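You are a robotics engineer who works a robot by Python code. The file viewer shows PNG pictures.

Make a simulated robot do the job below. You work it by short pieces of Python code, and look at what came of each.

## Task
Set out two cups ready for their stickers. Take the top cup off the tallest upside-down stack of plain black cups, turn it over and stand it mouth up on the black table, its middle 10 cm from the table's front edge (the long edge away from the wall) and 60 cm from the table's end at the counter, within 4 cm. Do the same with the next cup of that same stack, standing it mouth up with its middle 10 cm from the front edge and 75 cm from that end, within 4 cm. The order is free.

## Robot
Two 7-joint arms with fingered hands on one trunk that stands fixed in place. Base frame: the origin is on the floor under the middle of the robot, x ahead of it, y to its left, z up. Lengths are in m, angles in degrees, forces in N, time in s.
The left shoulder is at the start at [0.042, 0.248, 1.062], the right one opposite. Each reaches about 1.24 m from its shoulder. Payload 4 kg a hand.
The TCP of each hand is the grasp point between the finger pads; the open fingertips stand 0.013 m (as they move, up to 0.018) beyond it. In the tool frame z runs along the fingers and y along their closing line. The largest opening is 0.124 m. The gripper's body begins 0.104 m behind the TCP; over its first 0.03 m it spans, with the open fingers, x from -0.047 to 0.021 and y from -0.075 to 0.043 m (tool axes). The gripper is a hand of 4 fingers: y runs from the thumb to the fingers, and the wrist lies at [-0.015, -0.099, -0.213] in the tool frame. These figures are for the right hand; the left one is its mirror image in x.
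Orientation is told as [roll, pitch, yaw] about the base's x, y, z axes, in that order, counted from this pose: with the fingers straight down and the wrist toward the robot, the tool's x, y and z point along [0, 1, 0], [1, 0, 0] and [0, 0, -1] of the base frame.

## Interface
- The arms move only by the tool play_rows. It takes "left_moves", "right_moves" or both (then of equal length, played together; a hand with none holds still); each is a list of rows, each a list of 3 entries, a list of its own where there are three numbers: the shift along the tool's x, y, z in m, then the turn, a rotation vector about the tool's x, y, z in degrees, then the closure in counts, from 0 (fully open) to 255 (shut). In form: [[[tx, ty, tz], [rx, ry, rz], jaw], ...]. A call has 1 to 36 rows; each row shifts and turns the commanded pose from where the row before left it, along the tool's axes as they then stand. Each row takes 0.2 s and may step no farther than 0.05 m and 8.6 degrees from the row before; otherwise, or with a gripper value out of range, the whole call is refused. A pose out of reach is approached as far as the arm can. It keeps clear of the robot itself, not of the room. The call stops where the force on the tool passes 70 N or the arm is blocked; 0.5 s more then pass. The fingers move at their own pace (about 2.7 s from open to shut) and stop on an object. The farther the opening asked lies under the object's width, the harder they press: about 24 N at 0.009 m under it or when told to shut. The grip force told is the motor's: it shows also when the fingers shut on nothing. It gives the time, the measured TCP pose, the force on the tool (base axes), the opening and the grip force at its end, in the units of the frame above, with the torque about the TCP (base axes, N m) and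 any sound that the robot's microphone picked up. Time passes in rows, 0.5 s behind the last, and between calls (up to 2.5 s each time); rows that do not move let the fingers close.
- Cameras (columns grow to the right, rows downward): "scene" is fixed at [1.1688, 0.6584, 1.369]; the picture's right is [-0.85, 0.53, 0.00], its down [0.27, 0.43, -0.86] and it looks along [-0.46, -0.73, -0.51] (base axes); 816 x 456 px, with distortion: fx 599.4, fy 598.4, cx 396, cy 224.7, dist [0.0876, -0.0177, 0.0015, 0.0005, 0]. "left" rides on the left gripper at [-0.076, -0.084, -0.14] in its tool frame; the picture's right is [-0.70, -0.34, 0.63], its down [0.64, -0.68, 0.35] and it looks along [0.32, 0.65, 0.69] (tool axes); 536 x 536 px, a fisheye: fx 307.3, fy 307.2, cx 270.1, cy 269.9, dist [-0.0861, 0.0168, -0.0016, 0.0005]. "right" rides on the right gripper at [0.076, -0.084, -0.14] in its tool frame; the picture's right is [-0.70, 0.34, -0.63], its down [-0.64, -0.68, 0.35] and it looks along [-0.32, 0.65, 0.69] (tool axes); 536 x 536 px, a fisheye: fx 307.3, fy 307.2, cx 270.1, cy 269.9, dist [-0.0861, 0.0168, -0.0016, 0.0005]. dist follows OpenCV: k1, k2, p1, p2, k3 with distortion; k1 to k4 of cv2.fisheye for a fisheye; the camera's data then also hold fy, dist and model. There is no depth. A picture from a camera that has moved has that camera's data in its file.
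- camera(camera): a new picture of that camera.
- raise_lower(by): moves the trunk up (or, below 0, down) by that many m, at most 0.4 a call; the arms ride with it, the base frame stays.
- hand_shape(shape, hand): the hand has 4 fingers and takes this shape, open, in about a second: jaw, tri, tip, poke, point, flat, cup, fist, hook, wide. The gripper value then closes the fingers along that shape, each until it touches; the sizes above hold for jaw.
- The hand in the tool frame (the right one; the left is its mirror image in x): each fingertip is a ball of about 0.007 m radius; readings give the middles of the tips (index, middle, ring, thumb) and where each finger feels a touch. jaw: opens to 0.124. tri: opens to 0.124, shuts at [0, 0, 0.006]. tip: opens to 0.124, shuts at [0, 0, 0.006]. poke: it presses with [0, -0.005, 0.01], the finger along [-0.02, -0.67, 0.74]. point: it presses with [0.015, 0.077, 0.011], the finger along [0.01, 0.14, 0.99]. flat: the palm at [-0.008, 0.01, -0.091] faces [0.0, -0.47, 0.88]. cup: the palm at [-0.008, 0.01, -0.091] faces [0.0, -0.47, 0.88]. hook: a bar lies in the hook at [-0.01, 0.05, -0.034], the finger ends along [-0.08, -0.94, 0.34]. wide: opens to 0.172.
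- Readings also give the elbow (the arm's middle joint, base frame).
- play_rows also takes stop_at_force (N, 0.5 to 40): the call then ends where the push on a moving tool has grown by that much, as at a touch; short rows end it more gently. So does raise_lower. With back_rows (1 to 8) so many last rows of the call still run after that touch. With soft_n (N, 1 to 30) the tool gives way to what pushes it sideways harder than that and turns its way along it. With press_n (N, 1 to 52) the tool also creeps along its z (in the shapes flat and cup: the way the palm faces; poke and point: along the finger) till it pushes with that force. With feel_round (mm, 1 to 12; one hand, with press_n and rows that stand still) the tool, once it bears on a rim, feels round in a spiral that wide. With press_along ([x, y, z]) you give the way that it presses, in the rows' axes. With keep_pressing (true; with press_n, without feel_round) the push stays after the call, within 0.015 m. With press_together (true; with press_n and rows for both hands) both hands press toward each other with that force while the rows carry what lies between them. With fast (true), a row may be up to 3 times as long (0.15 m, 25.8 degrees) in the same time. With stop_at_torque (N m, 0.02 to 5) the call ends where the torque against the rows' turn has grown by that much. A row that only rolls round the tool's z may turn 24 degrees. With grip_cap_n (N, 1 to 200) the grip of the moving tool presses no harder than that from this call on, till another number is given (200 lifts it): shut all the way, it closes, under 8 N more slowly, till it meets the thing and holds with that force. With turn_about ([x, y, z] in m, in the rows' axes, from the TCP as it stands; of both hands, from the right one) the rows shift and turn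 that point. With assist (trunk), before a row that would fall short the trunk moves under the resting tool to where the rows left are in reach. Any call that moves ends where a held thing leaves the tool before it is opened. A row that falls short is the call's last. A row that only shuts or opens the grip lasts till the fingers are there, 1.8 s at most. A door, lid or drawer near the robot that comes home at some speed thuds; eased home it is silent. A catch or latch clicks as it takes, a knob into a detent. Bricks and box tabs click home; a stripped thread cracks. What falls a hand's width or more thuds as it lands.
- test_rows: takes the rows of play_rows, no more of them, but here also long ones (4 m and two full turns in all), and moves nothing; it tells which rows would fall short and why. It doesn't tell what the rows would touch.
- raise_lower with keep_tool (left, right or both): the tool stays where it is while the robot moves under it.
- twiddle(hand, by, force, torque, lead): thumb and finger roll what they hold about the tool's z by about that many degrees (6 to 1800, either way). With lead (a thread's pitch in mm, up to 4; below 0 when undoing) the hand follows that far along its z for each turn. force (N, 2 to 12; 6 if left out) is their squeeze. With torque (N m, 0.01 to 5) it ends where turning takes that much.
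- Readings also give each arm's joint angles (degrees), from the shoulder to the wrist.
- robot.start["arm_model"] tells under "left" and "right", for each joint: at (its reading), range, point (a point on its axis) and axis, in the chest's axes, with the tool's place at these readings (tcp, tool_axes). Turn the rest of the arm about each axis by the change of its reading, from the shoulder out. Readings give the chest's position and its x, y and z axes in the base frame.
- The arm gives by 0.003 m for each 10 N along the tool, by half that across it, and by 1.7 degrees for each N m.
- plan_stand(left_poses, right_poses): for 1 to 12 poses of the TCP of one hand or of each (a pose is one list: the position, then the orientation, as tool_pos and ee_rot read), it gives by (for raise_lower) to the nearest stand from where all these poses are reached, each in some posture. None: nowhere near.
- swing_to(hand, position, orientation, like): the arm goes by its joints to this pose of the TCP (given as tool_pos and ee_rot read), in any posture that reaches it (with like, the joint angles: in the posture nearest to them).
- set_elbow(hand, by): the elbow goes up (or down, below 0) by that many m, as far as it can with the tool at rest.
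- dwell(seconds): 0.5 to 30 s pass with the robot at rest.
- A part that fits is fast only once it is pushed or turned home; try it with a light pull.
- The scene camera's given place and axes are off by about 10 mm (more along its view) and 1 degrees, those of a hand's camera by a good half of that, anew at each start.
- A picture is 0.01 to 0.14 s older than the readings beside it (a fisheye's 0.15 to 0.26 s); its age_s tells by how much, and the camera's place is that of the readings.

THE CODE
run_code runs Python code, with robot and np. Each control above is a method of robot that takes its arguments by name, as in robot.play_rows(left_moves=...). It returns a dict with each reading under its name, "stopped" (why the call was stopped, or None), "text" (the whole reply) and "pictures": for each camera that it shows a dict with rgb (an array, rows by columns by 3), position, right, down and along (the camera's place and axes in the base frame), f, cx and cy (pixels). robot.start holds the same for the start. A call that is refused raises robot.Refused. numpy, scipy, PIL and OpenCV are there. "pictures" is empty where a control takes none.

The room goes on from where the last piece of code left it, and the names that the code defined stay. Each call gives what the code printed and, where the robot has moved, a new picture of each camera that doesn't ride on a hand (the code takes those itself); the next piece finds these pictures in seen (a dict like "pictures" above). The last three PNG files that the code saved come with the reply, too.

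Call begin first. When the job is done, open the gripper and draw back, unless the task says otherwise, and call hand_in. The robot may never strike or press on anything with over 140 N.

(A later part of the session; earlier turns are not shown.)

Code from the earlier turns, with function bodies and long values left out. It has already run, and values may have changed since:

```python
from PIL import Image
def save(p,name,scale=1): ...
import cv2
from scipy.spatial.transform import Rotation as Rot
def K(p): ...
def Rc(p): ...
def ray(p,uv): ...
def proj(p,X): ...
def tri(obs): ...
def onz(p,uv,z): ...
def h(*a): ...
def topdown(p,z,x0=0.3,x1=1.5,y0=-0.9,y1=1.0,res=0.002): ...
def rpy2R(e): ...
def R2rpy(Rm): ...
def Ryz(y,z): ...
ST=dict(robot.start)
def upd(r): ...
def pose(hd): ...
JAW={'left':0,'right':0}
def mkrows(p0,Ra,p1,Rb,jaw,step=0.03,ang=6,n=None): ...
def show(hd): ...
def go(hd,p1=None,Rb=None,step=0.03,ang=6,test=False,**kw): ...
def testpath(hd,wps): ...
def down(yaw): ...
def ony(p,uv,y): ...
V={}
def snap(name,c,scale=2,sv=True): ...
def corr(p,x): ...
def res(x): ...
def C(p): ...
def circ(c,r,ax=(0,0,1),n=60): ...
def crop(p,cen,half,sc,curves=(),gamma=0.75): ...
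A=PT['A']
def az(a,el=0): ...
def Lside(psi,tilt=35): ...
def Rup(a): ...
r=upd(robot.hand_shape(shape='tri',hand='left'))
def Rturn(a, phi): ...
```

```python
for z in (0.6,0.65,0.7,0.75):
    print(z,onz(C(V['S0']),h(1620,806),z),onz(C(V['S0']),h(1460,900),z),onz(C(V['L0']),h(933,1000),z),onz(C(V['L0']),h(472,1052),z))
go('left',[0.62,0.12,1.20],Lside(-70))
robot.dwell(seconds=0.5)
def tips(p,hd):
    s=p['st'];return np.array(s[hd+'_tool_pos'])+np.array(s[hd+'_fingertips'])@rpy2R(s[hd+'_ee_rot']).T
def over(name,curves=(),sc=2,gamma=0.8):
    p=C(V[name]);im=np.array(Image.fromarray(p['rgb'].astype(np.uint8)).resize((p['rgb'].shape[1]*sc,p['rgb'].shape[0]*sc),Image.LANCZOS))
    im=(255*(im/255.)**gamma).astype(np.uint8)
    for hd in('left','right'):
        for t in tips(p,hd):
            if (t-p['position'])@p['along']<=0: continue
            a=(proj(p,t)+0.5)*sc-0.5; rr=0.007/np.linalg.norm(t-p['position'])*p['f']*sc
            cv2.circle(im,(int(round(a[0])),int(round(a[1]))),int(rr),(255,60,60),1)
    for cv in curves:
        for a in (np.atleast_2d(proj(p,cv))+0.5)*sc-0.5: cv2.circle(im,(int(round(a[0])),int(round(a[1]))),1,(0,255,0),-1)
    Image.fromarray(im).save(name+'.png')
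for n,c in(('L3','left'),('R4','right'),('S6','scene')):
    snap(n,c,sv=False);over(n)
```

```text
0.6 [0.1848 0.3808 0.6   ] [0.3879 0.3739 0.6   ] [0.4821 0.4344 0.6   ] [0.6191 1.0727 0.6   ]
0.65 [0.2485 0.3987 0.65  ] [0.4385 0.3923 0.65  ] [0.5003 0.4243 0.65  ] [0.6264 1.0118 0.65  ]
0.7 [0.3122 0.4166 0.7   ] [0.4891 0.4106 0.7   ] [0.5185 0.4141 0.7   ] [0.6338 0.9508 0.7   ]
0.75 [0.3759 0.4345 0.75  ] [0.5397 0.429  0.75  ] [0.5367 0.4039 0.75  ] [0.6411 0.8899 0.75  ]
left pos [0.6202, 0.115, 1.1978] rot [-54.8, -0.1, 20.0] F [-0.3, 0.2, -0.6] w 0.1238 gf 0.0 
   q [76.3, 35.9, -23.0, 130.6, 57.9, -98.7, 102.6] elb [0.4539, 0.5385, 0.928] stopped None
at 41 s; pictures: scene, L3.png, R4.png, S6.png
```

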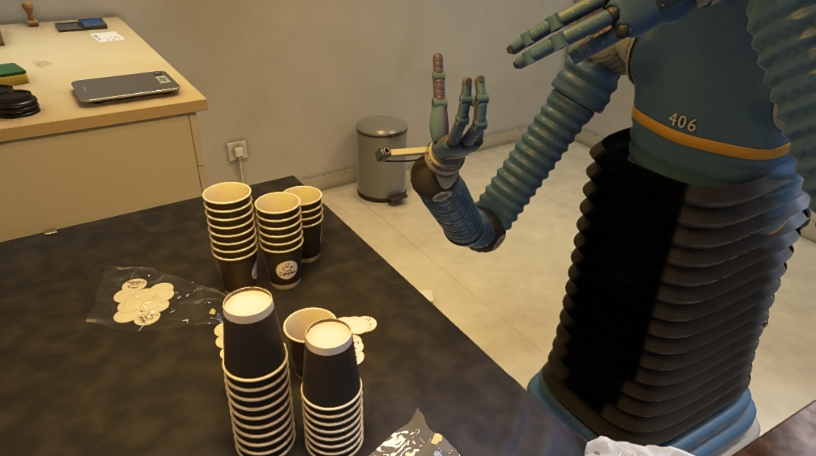

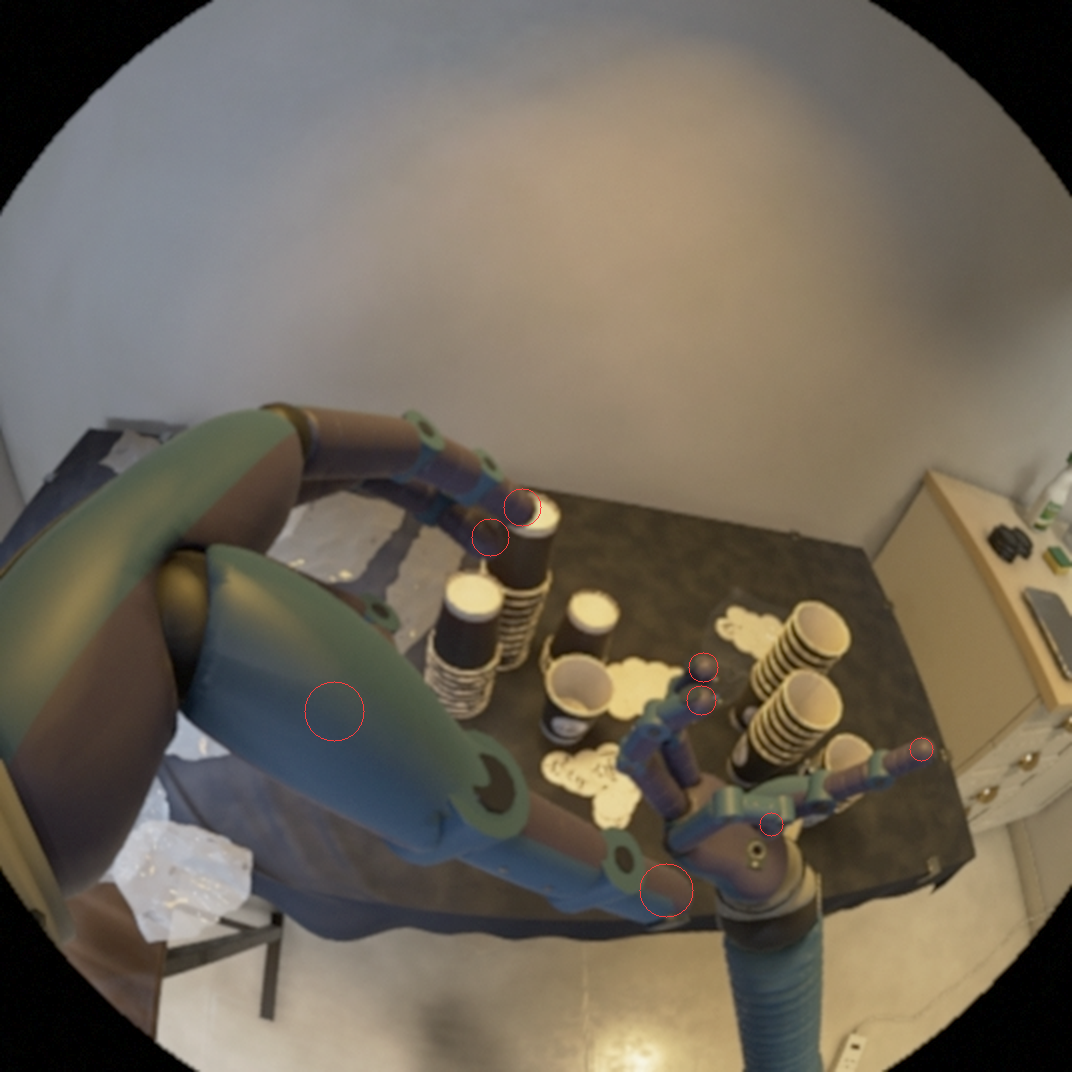

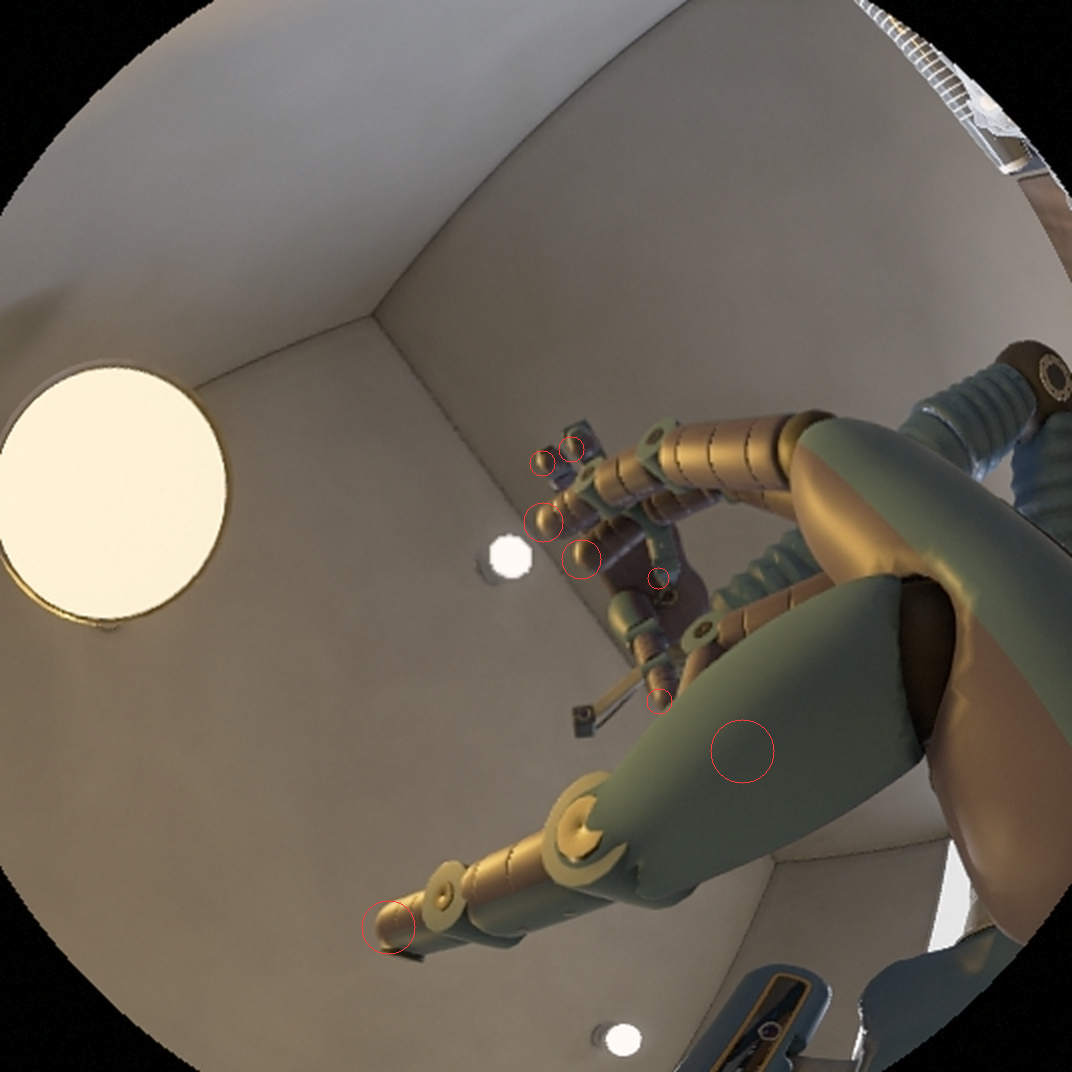

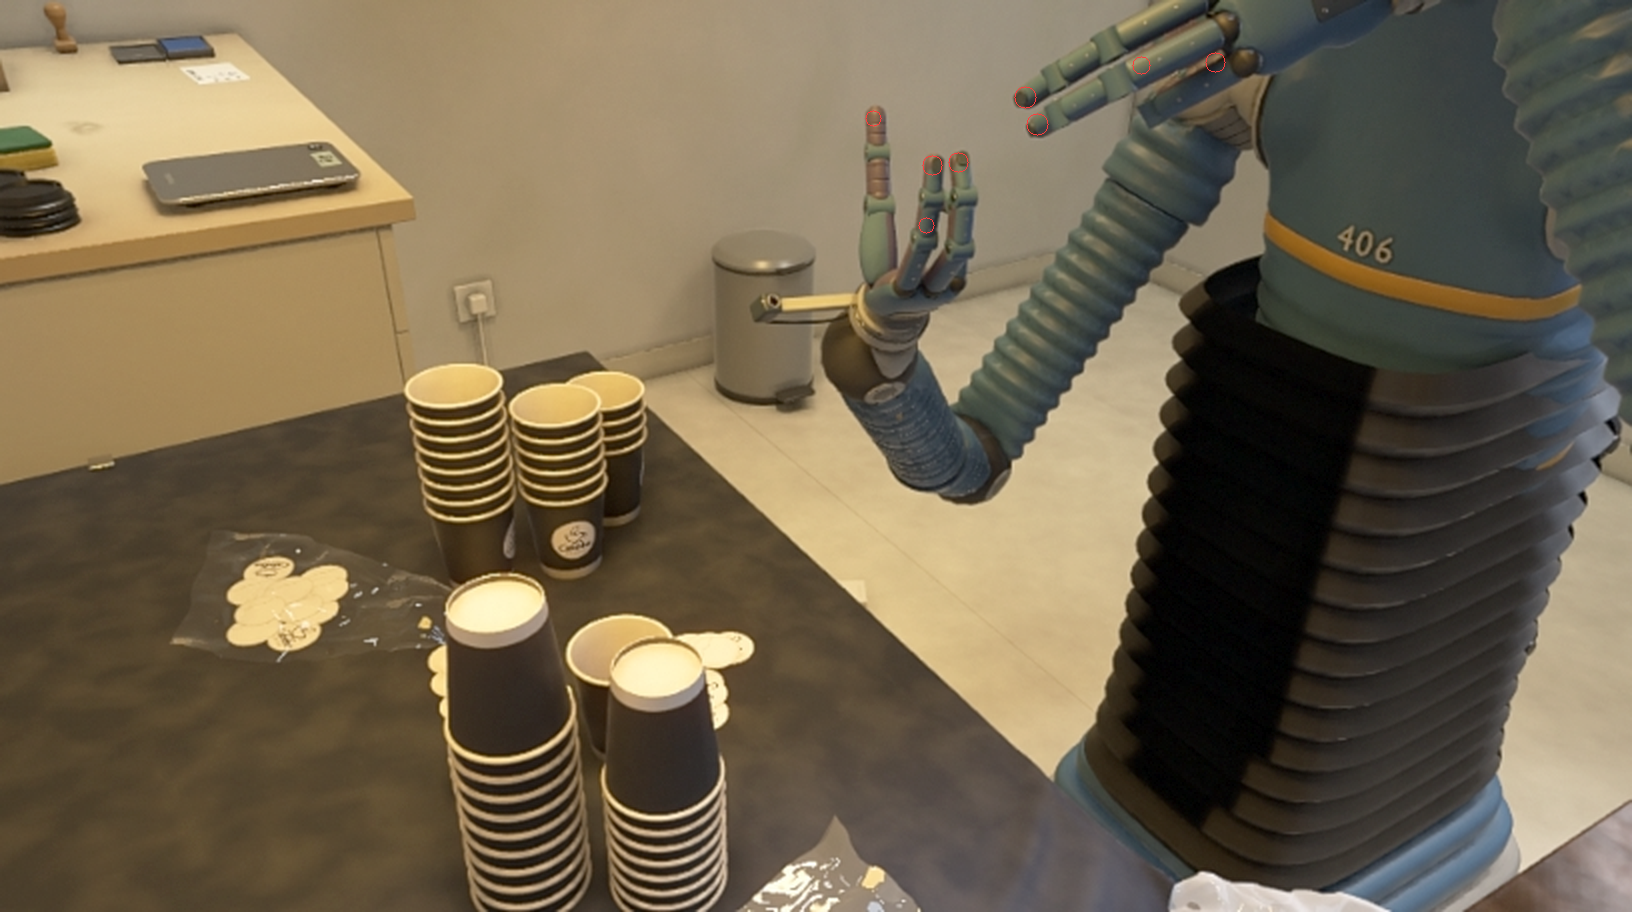

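```python
LPARK=[0.62,0.24,1.15]
go('left',LPARK,Lside(-60))
go('right',[0.63,-0.03,1.15],Rturn(75,135))
go('right',[0.63,-0.05,1.13],Rturn(65,90))
go('right',[0.66,-0.08,1.10],Rturn(60,45))
go('right',[0.72,-0.08,1.08],Rturn(55,0))
def grip(hd,j,n=1,**kw):
    JAW[hd]=j
    r=upd(robot.play_rows(**{hd+'_moves':[[[0,0,0],[0,0,0],int(j)]]*n},**kw))
    print(hd,'jaw',j,'w',ST[hd+'_gripper_width'],'gf',ST[hd+'_gripper_force'],'F',ST[hd+'_ft_force'],ST[hd+'_fingertips'],{k:v for k,v in r.items() if 'touch' in k or 'sound' in k},r['stopped']);return r
for j in (60,100,125,145,60): grip('right',j,2)
testpath('right',[([A[0],A[1],1.02],down(50)),([A[0],A[1],0.90],down(50)),([A[0],A[1],1.05],down(50))])
```

```text
left pos [0.6181, 0.2436, 1.151] rot [-55.0, 0.1, 30.3] F [0.5, 0.2, -0.5] w 0.1238 gf 0.1 
   q [63.5, 48.9, -12.3, 134.7, 58.2, -94.9, 101.7] elb [0.3467, 0.6351, 0.8882] stopped None
right pos [0.6297, -0.0308, 1.1497] rot [135.3, 0.1, 75.2] F [0.0, 0.5, 0.0] w 0.124 gf 0.0 
   q [49.3, 11.3, -20.5, 99.8, 145.8, -66.4, 67.2] elb [0.3992, -0.3358, 0.6902] stopped None
right pos [0.63, -0.0492, 1.1308] rot [90.1, -0.2, 64.8] F [0.2, 0.2, 0.2] w 0.124 gf 0.1 
   q [62.5, 18.2, -21.5, 94.1, 129.3, -86.9, 45.8] elb [0.4621, -0.3987, 0.7896] stopped None
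right pos [0.6612, -0.0797, 1.1001] rot [44.8, -0.1, 60.0] F [0.0, 0.4, 0.4] w 0.124 gf 0.0 
   q [74.4, 25.4, -27.9, 95.7, 107.7, -98.2, 24.2] elb [0.4885, -0.4554, 0.893] stopped None
right pos [0.7193, -0.0783, 1.0787] rot [0.0, 0.4, 55.3] F [-0.1, 0.3, 0.2] w 0.124 gf 0.0 
   q [83.6, 28.6, -39.9, 104.0, 77.5, -97.8, 8.5] elb [0.4988, -0.4773, 0.9676] stopped None
right jaw 60 w 0.095 gf 0.0 F [-0.1, -1.2, -0.8] [[0.0086, 0.055, 0.0052], [-0.0083, 0.0541, 0.005], [-0.0228, -0.0102, -0.0666], [-0.0006, -0.0549, 0.0039]] {} None
right jaw 100 w 0.0759 gf 0.0 F [0.4, 0.0, 0.0] [[0.0089, 0.0437, 0.0049], [-0.0086, 0.0437, 0.0053], [-0.0229, -0.01, -0.067], [-0.0004, -0.0465, 0.0048]] {} None
right jaw 125 w 0.0644 gf 0.0 F [-0.2, -0.7, -0.1] [[0.009, 0.0385, 0.0046], [-0.0091, 0.0386, 0.0062], [-0.0239, -0.0096, -0.0658], [0.0004, -0.04, 0.0059]] {} None
right jaw 145 w 0.0535 gf 0.2 F [0.3, 0.7, 0.8] [[0.0095, 0.0339, 0.005], [-0.0085, 0.0342, 0.0051], [-0.0241, -0.0094, -0.0668], [-0.0001, -0.0347, 0.0066]] {} None
right jaw 60 w 0.093 gf 0.0 F [0.5, 1.3, 1.2] [[0.009, 0.0535, 0.0047], [-0.0087, 0.0536, 0.0051], [-0.0241, -0.0094, -0.0668], [0.0001, -0.0565, 0.0039]] {} None
every row is in reach
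right fingertips at the last pose, as now bent (base frame): [[1.046, 0.121, 1.048], [1.059, 0.11, 1.048], [1.029, 0.051, 1.12], [0.981, 0.031, 1.049]]
at 57 s; pictures: scene
```

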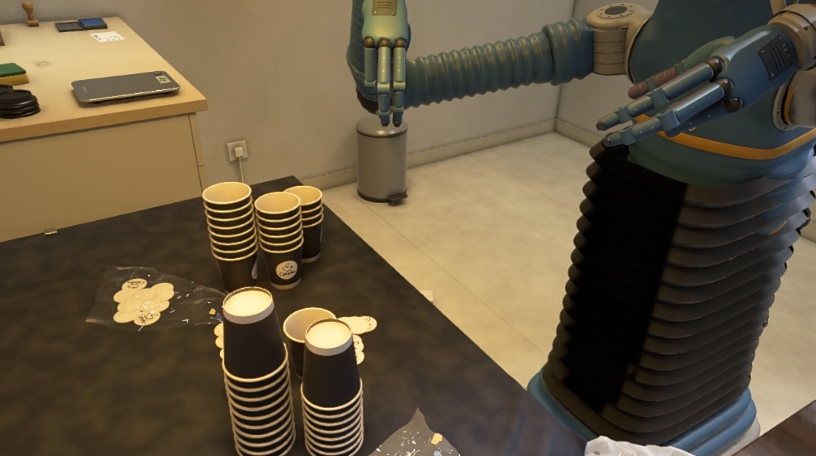

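```python
YAW=45
go('right',[A[0],A[1],1.04],down(YAW))
go('right',[A[0],A[1],0.97],down(YAW),step=0.015)
robot.dwell(seconds=0.5)
def cupcurves(base,ax):
    ax=np.array(ax,float);ax/=np.linalg.norm(ax)
    return [circ(base,0.0285,ax),circ(np.array(base)+0.091*ax,0.04,ax)]
for n,c in(('R5','right'),('S7','scene')):
    snap(n,c,sv=False);over(n,cupcurves(A,[0,0,-1]))
```

```text
right pos [1.0191, 0.0734, 1.0449] rot [0.1, -0.2, 44.6] F [0.6, 0.4, 0.1] w 0.0931 gf 0.0 
   q [97.6, 0.6, -48.2, 41.8, 63.0, -78.5, -11.0] elb [0.5634, -0.2271, 1.0786] stopped None
right pos [1.0161, 0.0769, 0.967] rot [-0.5, -0.2, 45.2] F [0.1, 0.9, -0.7] w 0.0931 gf 0.0 
   q [91.9, 2.6, -50.6, 47.1, 62.1, -75.1, -9.7] elb [0.5622, -0.2406, 1.026] stopped None
at 63 s; pictures: scene, R5.png, S7.png
```

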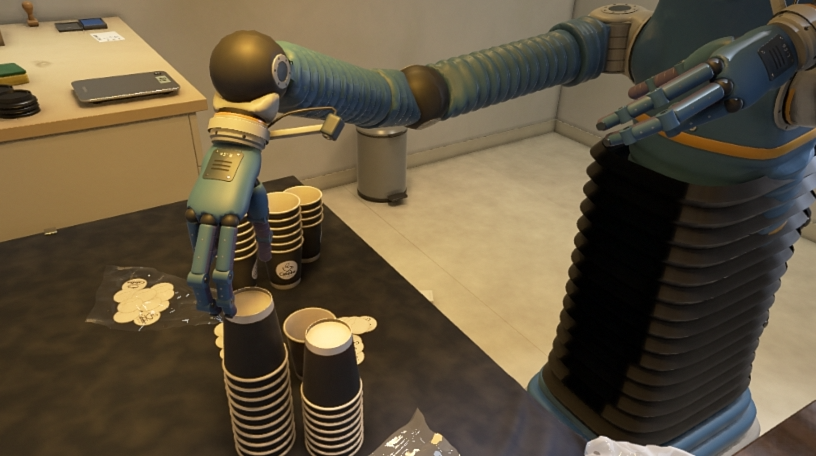

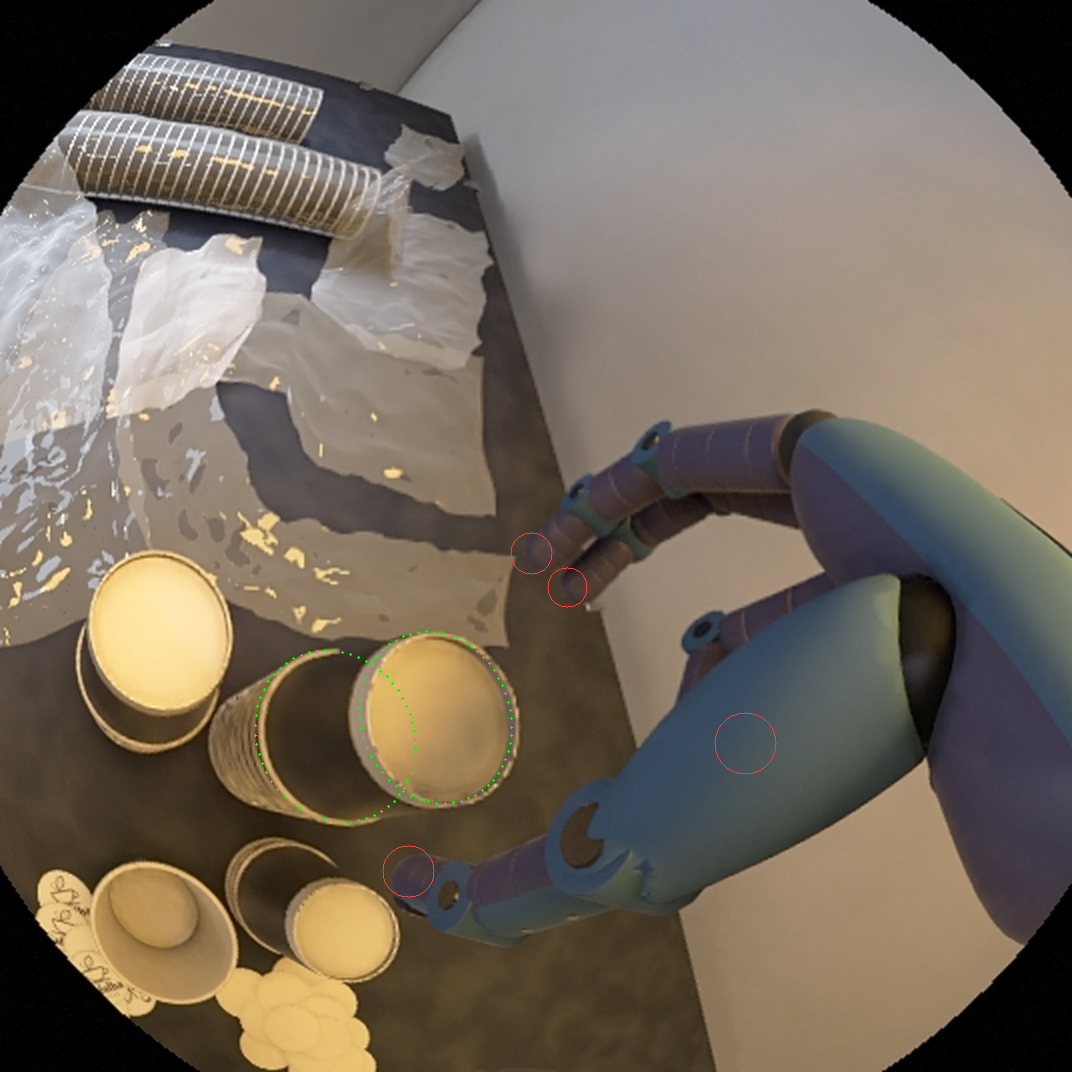

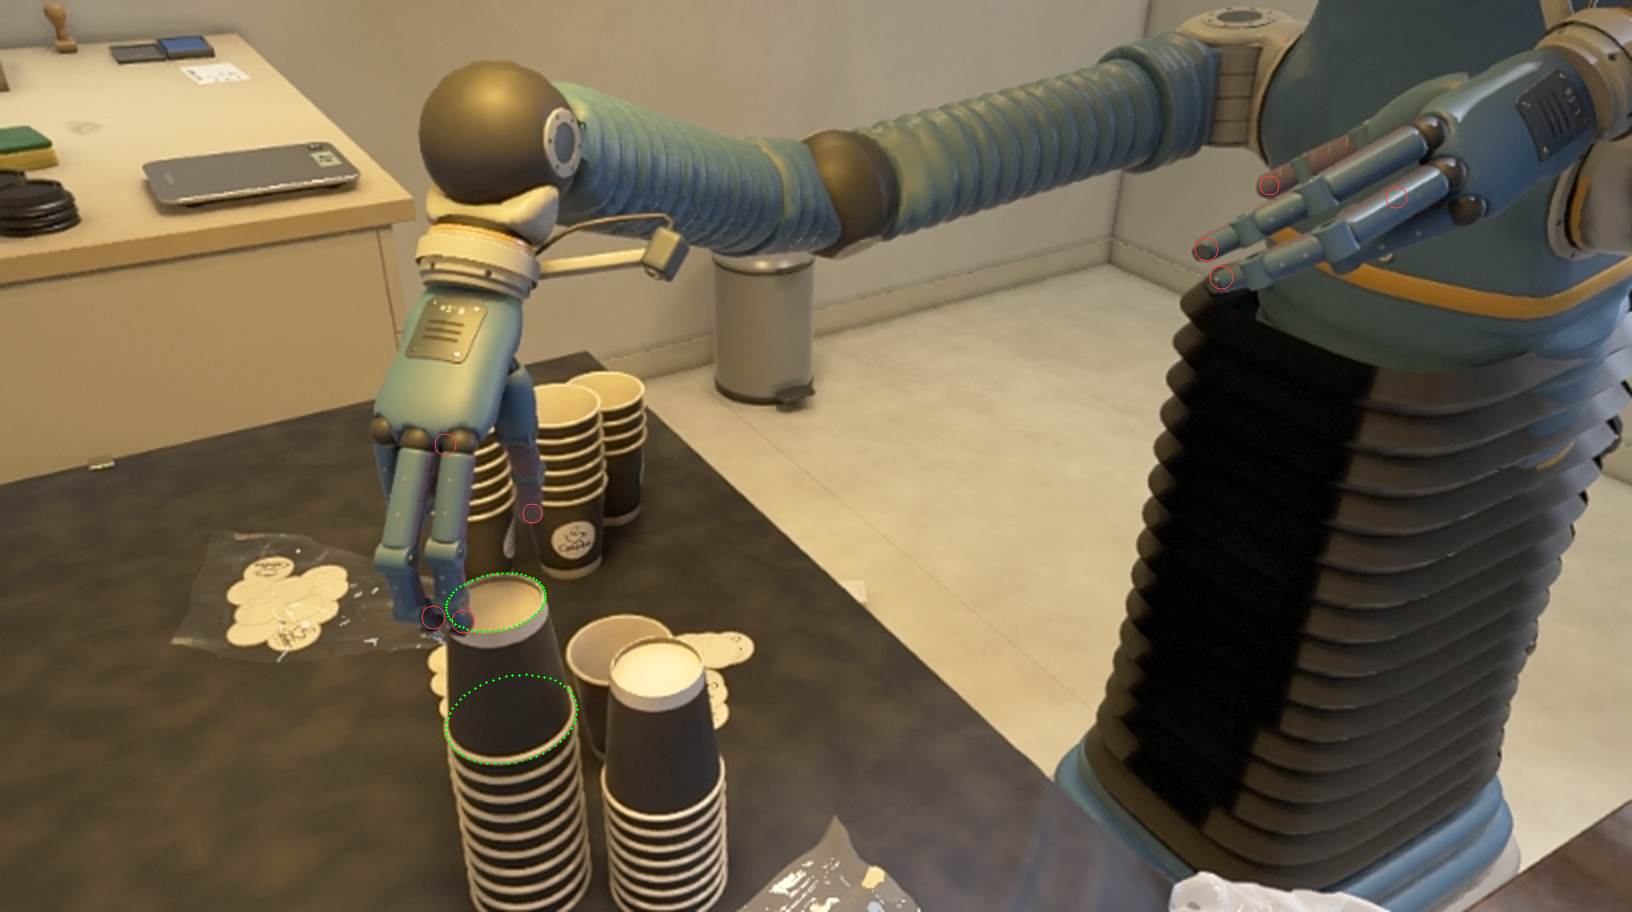

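```python
go('right',[A[0]+0.0005,A[1]-0.0005,0.920],down(YAW),step=0.008,stop_at_force=4)
grip('right',100,2)
snap('R6','right',sv=False);over('R6',cupcurves(A,[0,0,-1]))
print(pose('right')[0])
```

```text
right pos [1.0182, 0.0789, 0.9209] rot [0.0, 0.0, 45.2] F [-0.6, 0.3, -0.1] w 0.0931 gf 0.1 
   q [88.9, 2.7, -50.6, 47.6, 61.1, -73.1, -10.2] elb [0.5573, -0.246, 0.9969] stopped None
right jaw 100 w 0.0783 gf 0.1 F [-0.5, -0.3, 0.0] [[0.0088, 0.0437, 0.0045], [-0.0087, 0.0449, 0.0039], [-0.0241, -0.0094, -0.0668], [-0.0004, -0.0478, 0.0039]] {} None
[1.0181 0.0787 0.9204]
at 68 s; pictures: scene, R6.png
```

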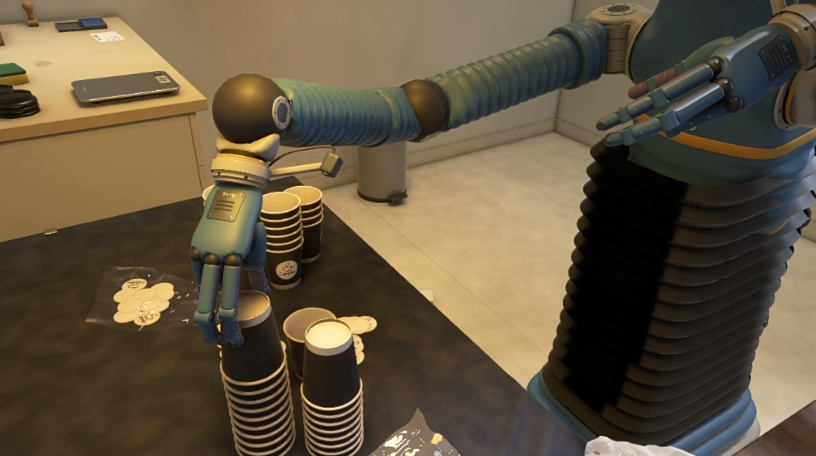

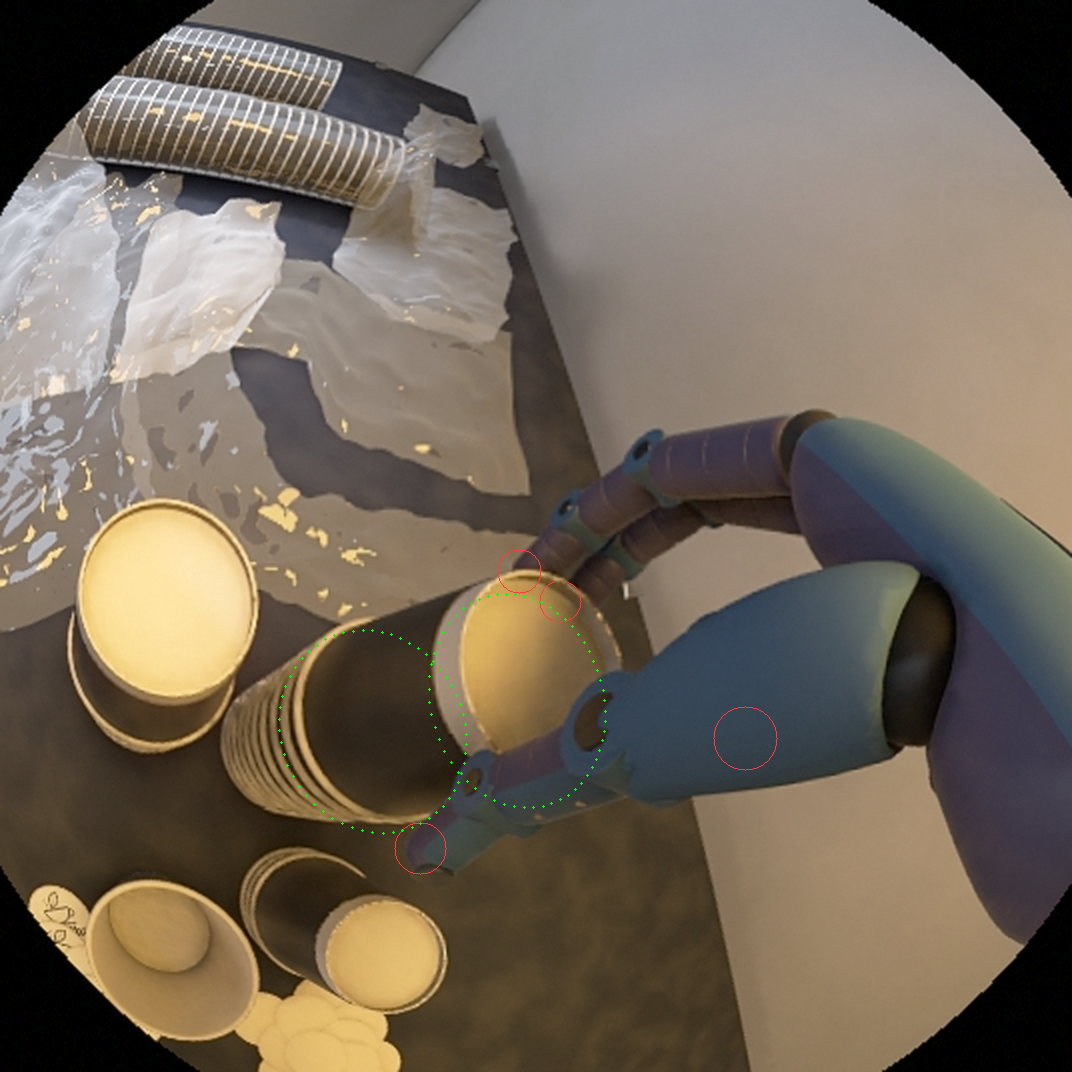

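```python
r=upd(robot.dwell(seconds=0.5));print(r['text'])
snap('S8','scene',sv=False);snap('L8','left',sv=False)
p=C(V['S8']);a=crop(p,proj(p,[1.0,0.08,0.9]),110,4,cupcurves(A,[0,0,-1]))
p=C(V['L8']);b=crop(p,proj(p,[1.0,0.08,0.92]),55,8,cupcurves(A,[0,0,-1]))
Image.fromarray(np.hstack([a,b])).save('z.png')
```

```text
time: 68.1
left_tool_pos: [0.6183, 0.2425, 1.1501]
left_ee_rot: [-54.9, 0.1, 30.3]
left_ft_force: [0.0, 0.4, -0.4]
left_mean force: [0.17, 0.12, 0.33]
left_ft_torque: [0.0, 0.0, 0.0]
left_gripper_width: 0.1238
left_gripper_force: 0.0
left_shape: tri
left_fingertips: [[-0.0088, 0.0693, 0.0051], [0.0082, 0.0694, 0.0047], [0.0225, -0.0103, -0.0658], [-0.0001, -0.0692, 0.0014]]
left_joint angles: [63.1, 48.9, -12.4, 135.0, 58.0, -94.9, 101.9]
left_elbow: [0.3451, 0.6325, 0.888]
right_tool_pos: [1.0181, 0.0787, 0.9205]
right_ee_rot: [0.0, 0.0, 45.2]
right_ft_force: [-0.7, 0.5, 0.6]
right_mean force: [-0.22, 0.2, 0.47]
right_ft_torque: [0.03, 0.01, 0.01]
right_gripper_width: 0.0749
right_gripper_force: 0.1
right_shape: tri
right_fingertips: [[0.0079, 0.0435, 0.0049], [-0.0096, 0.0444, 0.0047], [-0.0241, -0.0094, -0.0668], [-0.0001, -0.0456, 0.0049]]
right_joint angles: [88.8, 2.7, -50.6, 47.6, 61.1, -73.1, -10.2]
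right_elbow: [0.5573, -0.246, 0.9969]
trunk travel left (down, up): [-0.225, 0.253]
chest position: [0.0093, 0.0029, 1.0672]
chest axes: [[0.9876, -0.0005, -0.1568], [0.0, 1.0, -0.0029], [0.1568, 0.0029, 0.9876]]
at 68 s; pictures: scene, z.png
```

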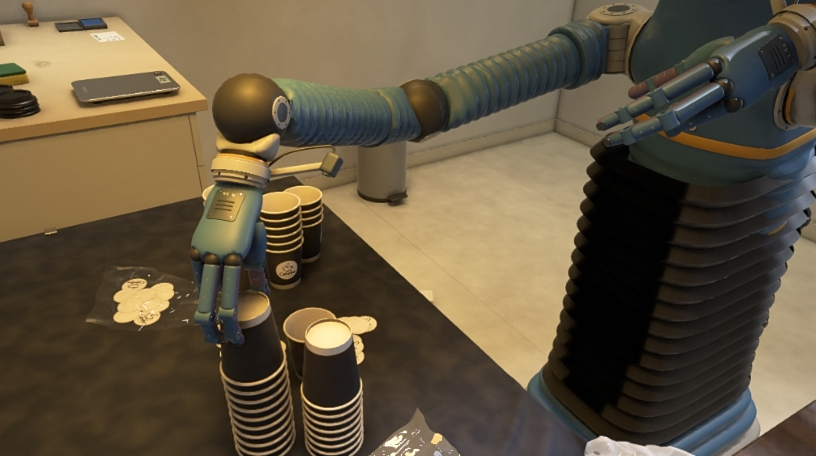

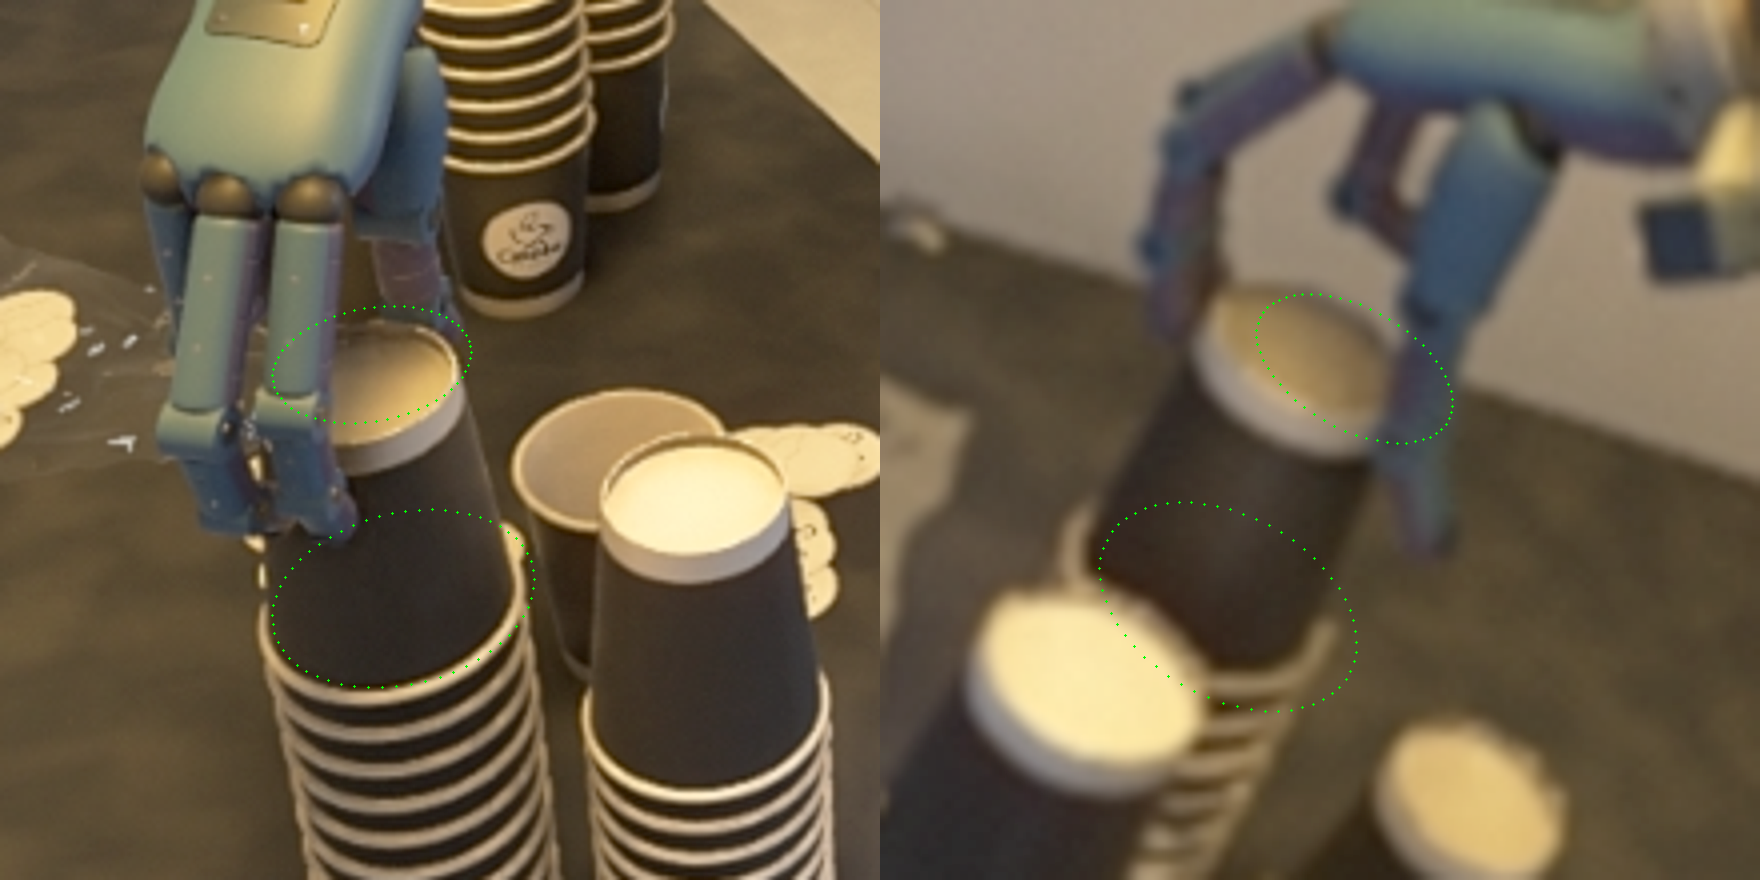

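```python
p0,Rm=pose('right')
go('right',p0-0.007*Rm[:,1],down(YAW),step=0.001)
for j in (90,80,70,60): grip('right',j,2)
go('right',pose('right')[0]+[0,0,0.06],down(YAW),step=0.01)
robot.dwell(seconds=1)
def two(tag,cen,curves,hs=110,hl=55,c2='left'):
    snap('S'+tag,'scene',sv=False);snap('H'+tag,c2,sv=False)
    p=C(V['S'+tag]);a=crop(p,proj(p,cen),hs,880//(2*hs),curves)
    p=C(V['H'+tag]);b=crop(p,proj(p,cen),hl,880//(2*hl),curves)
    Image.fromarray(np.hstack([a,b])).save('z'+tag+'.png')
two('9',[1.0,0.08,0.93],cupcurves(A,[0,0,-1]))
```

```text
right pos [1.0105, 0.0718, 0.9194] rot [0.0, 0.0, 44.6] F [0.8, 0.2, 0.9] w 0.0751 gf 0.0 
   q [88.0, 4.1, -50.6, 50.6, 60.6, -73.9, -8.4] elb [0.5573, -0.2571, 0.9889] stopped None
right jaw 90 w 0.0808 gf 0.1 F [-0.2, 0.0, 0.5] [[0.0088, 0.0471, 0.0052], [-0.0092, 0.0472, 0.0048], [-0.0241, -0.0094, -0.0668], [-0.0004, -0.0487, 0.004]] {} None
right jaw 80 w 0.0848 gf 0.1 F [0.9, -1.2, -0.3] [[0.0086, 0.0499, 0.0054], [-0.009, 0.0492, 0.0052], [-0.0241, -0.0094, -0.0668], [0.0005, -0.0498, 0.0037]] {} None
right jaw 70 w 0.0898 gf 0.1 F [0.4, -0.4, -0.1] [[0.0088, 0.0518, 0.0056], [-0.009, 0.0513, 0.0059], [-0.0241, -0.0094, -0.0668], [0.0004, -0.0533, 0.0072]] {} None
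right jaw 60 w 0.0931 gf 0.0 F [0.0, -0.8, 0.0] [[0.0087, 0.0535, 0.0053], [-0.0093, 0.0551, 0.0045], [-0.0241, -0.0094, -0.0668], [-0.0003, -0.055, 0.0041]] {} None
right pos [1.0116, 0.0712, 0.9817] rot [0.0, 0.1, 45.1] F [-0.2, -0.8, 0.1] w 0.0931 gf 0.1 
   q [92.1, 2.7, -49.0, 47.8, 61.6, -77.0, -9.6] elb [0.56, -0.2434, 1.0255] stopped None
at 76 s; pictures: scene, z9.png
```

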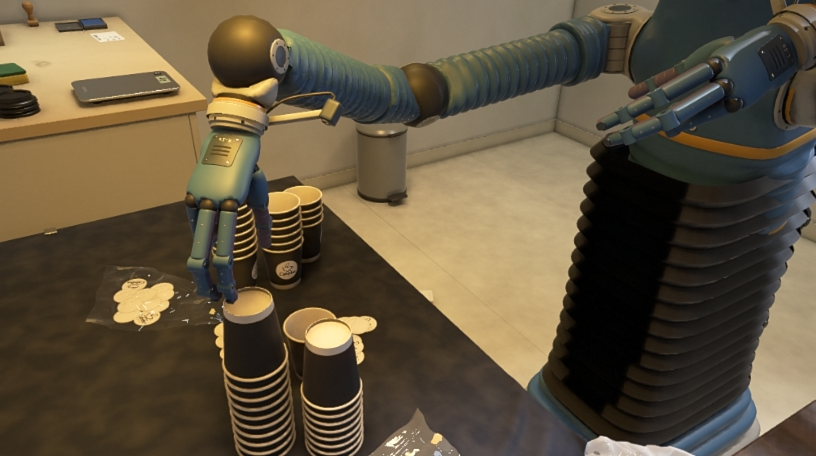

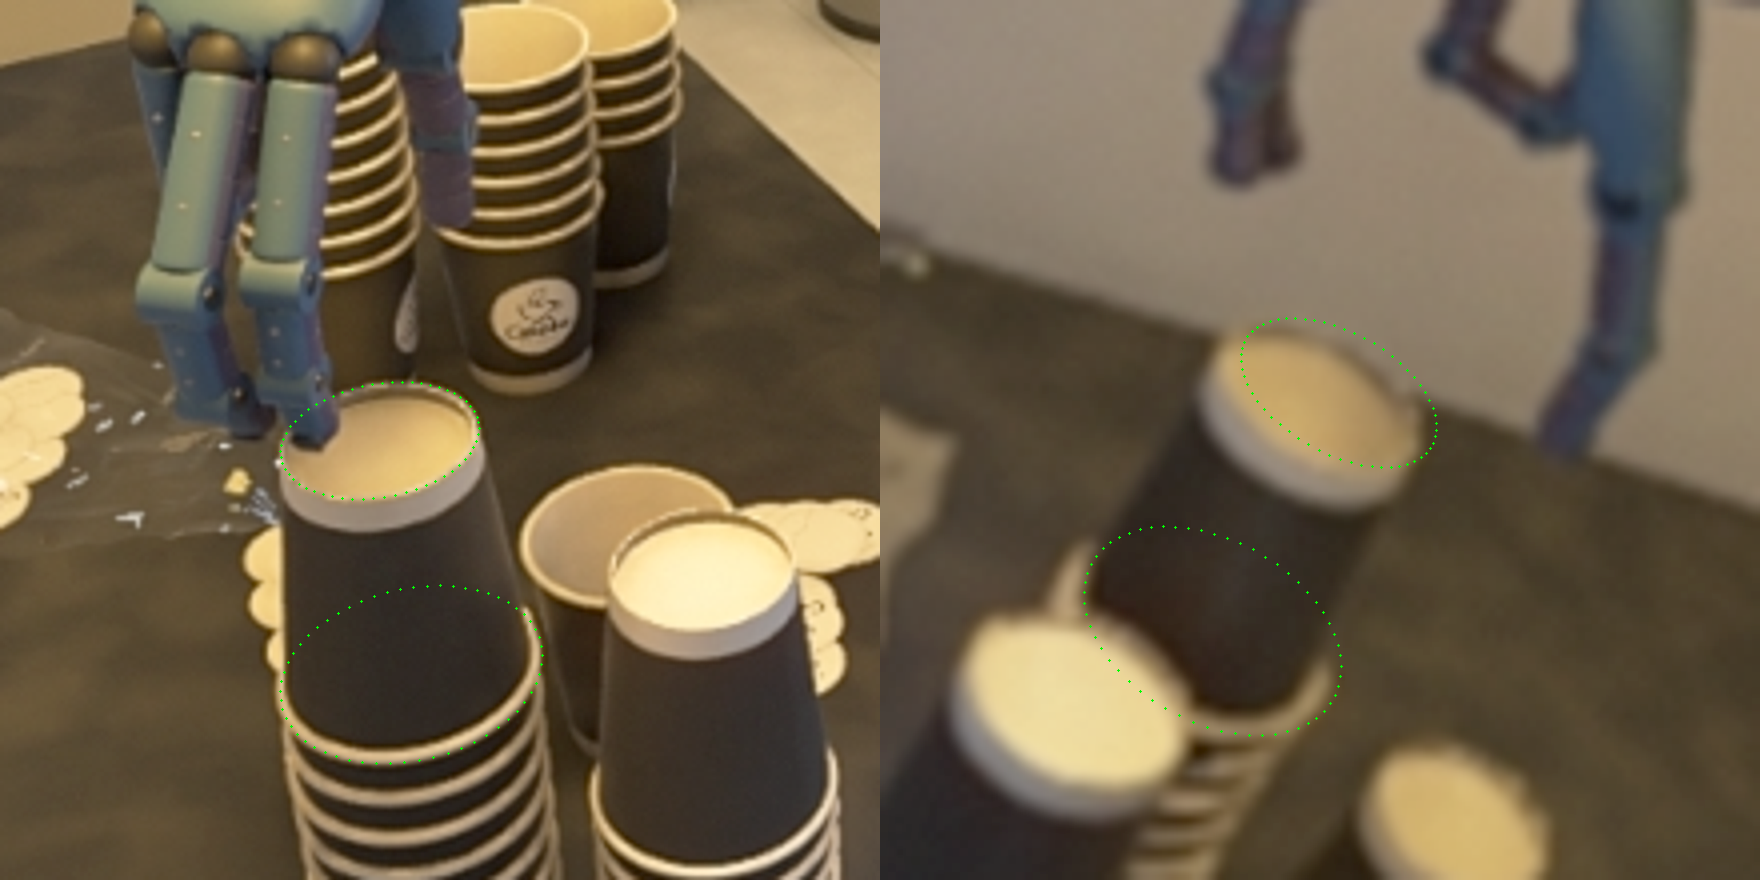

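```python
go('right',[0.80,0.05,1.10],down(45))
def sideview(p,hd,half=0.08,res=0.0005):
    s=p['st'];tp=np.array(s[hd+'_tool_pos']);tR=rpy2R(s[hd+'_ee_rot'])
    ys=np.arange(half,-half,-res);zs=np.arange(-0.12,0.03,res)
    Y,Z=np.meshgrid(ys,zs)
    pts=tp+np.outer(Y.ravel(),tR[:,1])+np.outer(Z.ravel(),tR[:,2])
    uv=proj(p,pts).astype(np.float32)
    im=cv2.remap(p['rgb'].astype(np.uint8),uv[:,0].reshape(Y.shape),uv[:,1].reshape(Y.shape),cv2.INTER_CUBIC)
    im=(255*(im/255.)**0.6).astype(np.uint8)
    for y in np.arange(-0.06,0.061,0.02):
        for z in np.arange(-0.1,0.021,0.02): cv2.circle(im,(int(round((half-y)/res)),int(round((z+0.12)/res))),2 if abs(y)+abs(z)<1e-6 else 1,(0,255,0),-1)
    for t in s[hd+'_fingertips']: cv2.circle(im,(int(round((half-t[1])/res)),int(round((t[2]+0.12)/res))),int(0.007/res),(255,0,0),1)
    return im
rowsim=[]
for sh in ('tri','jaw'):
    upd(robot.hand_shape(shape=sh,hand='right')); ims=[]
    for j in (70,90,110,130,150):
        grip('right',j,3); snap('t','left',sv=False); im=sideview(C(V['t']),'right'); cv2.putText(im,'%s %d'%(sh,j),(5,290),0,0.6,(255,255,0),2); ims.append(im)
    rowsim.append(np.hstack(ims))
Image.fromarray(np.vstack(rowsim)).save('thumb.png')
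save(V['t'],'t.png',2)
```

```text
right pos [0.8006, 0.0503, 1.099] rot [0.2, 0.0, 45.3] F [-0.2, 0.2, 0.7] w 0.0931 gf 0.0 
   q [90.3, 15.0, -46.5, 88.4, 65.6, -94.8, 15.5] elb [0.5469, -0.3578, 1.0105] stopped None
right jaw 70 w 0.0902 gf 0.2 F [-0.3, -0.6, 0.7] [[0.0083, 0.0517, 0.0048], [-0.0089, 0.0514, 0.005], [-0.0235, -0.0113, -0.0664], [-0.0007, -0.0528, 0.006]] {} None
right jaw 90 w 0.0798 gf 0.1 F [-0.5, 0.3, -0.5] [[0.0082, 0.0466, 0.005], [-0.01, 0.047, 0.0056], [-0.0237, -0.0108, -0.067], [-0.0001, -0.0484, 0.0053]] {} None
right jaw 110 w 0.0707 gf 0.1 F [-0.7, -0.1, 0.3] [[0.0088, 0.0425, 0.0054], [-0.0092, 0.0416, 0.0046], [-0.0239, -0.0104, -0.0674], [-0.0001, -0.0428, 0.0047]] {} None
right jaw 130 w 0.0612 gf 0.1 F [0.0, 0.6, 0.9] [[0.0096, 0.0381, 0.0043], [-0.0088, 0.0376, 0.0048], [-0.0241, -0.0097, -0.0661], [-0.0003, -0.0388, 0.0056]] {} None
right jaw 150 w 0.0507 gf 0.1 F [0.3, 0.7, -0.3] [[0.0086, 0.0334, 0.0045], [-0.0084, 0.0329, 0.005], [-0.0244, -0.0104, -0.0664], [-0.0008, -0.0341, 0.0063]] {} None
right jaw 70 w 0.0903 gf 0.1 F [0.3, 0.2, 0.3] [[0.0084, 0.0519, 0.0047], [-0.0087, 0.0525, 0.0038], [-0.0255, 0.0529, 0.0001], [0.0001, -0.0543, 0.007]] {} None
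right jaw 90 w 0.08 gf 0.0 F [-0.4, -1.1, 0.2] [[0.008, 0.0473, 0.0055], [-0.009, 0.0462, 0.0042], [-0.0247, 0.048, -0.0001], [-0.0001, -0.048, 0.0042]] {} None
right jaw 110 w 0.0717 gf 0.0 F [0.2, -0.3, 0.8] [[0.0081, 0.0417, 0.0054], [-0.0088, 0.0415, 0.0047], [-0.0253, 0.0418, -0.0001], [0.0001, -0.0431, 0.0047]] {} None
right jaw 130 w 0.0602 gf 0.1 F [-0.1, 0.2, -0.7] [[0.0073, 0.0384, 0.0056], [-0.0087, 0.0367, 0.0053], [-0.0247, 0.0374, -0.0007], [-0.0005, -0.0381, 0.006]] {} None
right jaw 150 w 0.0526 gf 0.0 F [0.7, 0.1, 0.8] [[0.0079, 0.0321, 0.0049], [-0.0092, 0.0328, 0.0036], [-0.0243, 0.0329, 0.0004], [0.0003, -0.0343, 0.0069]] {} None
at 94 s; pictures: scene, thumb.png, t.png
```

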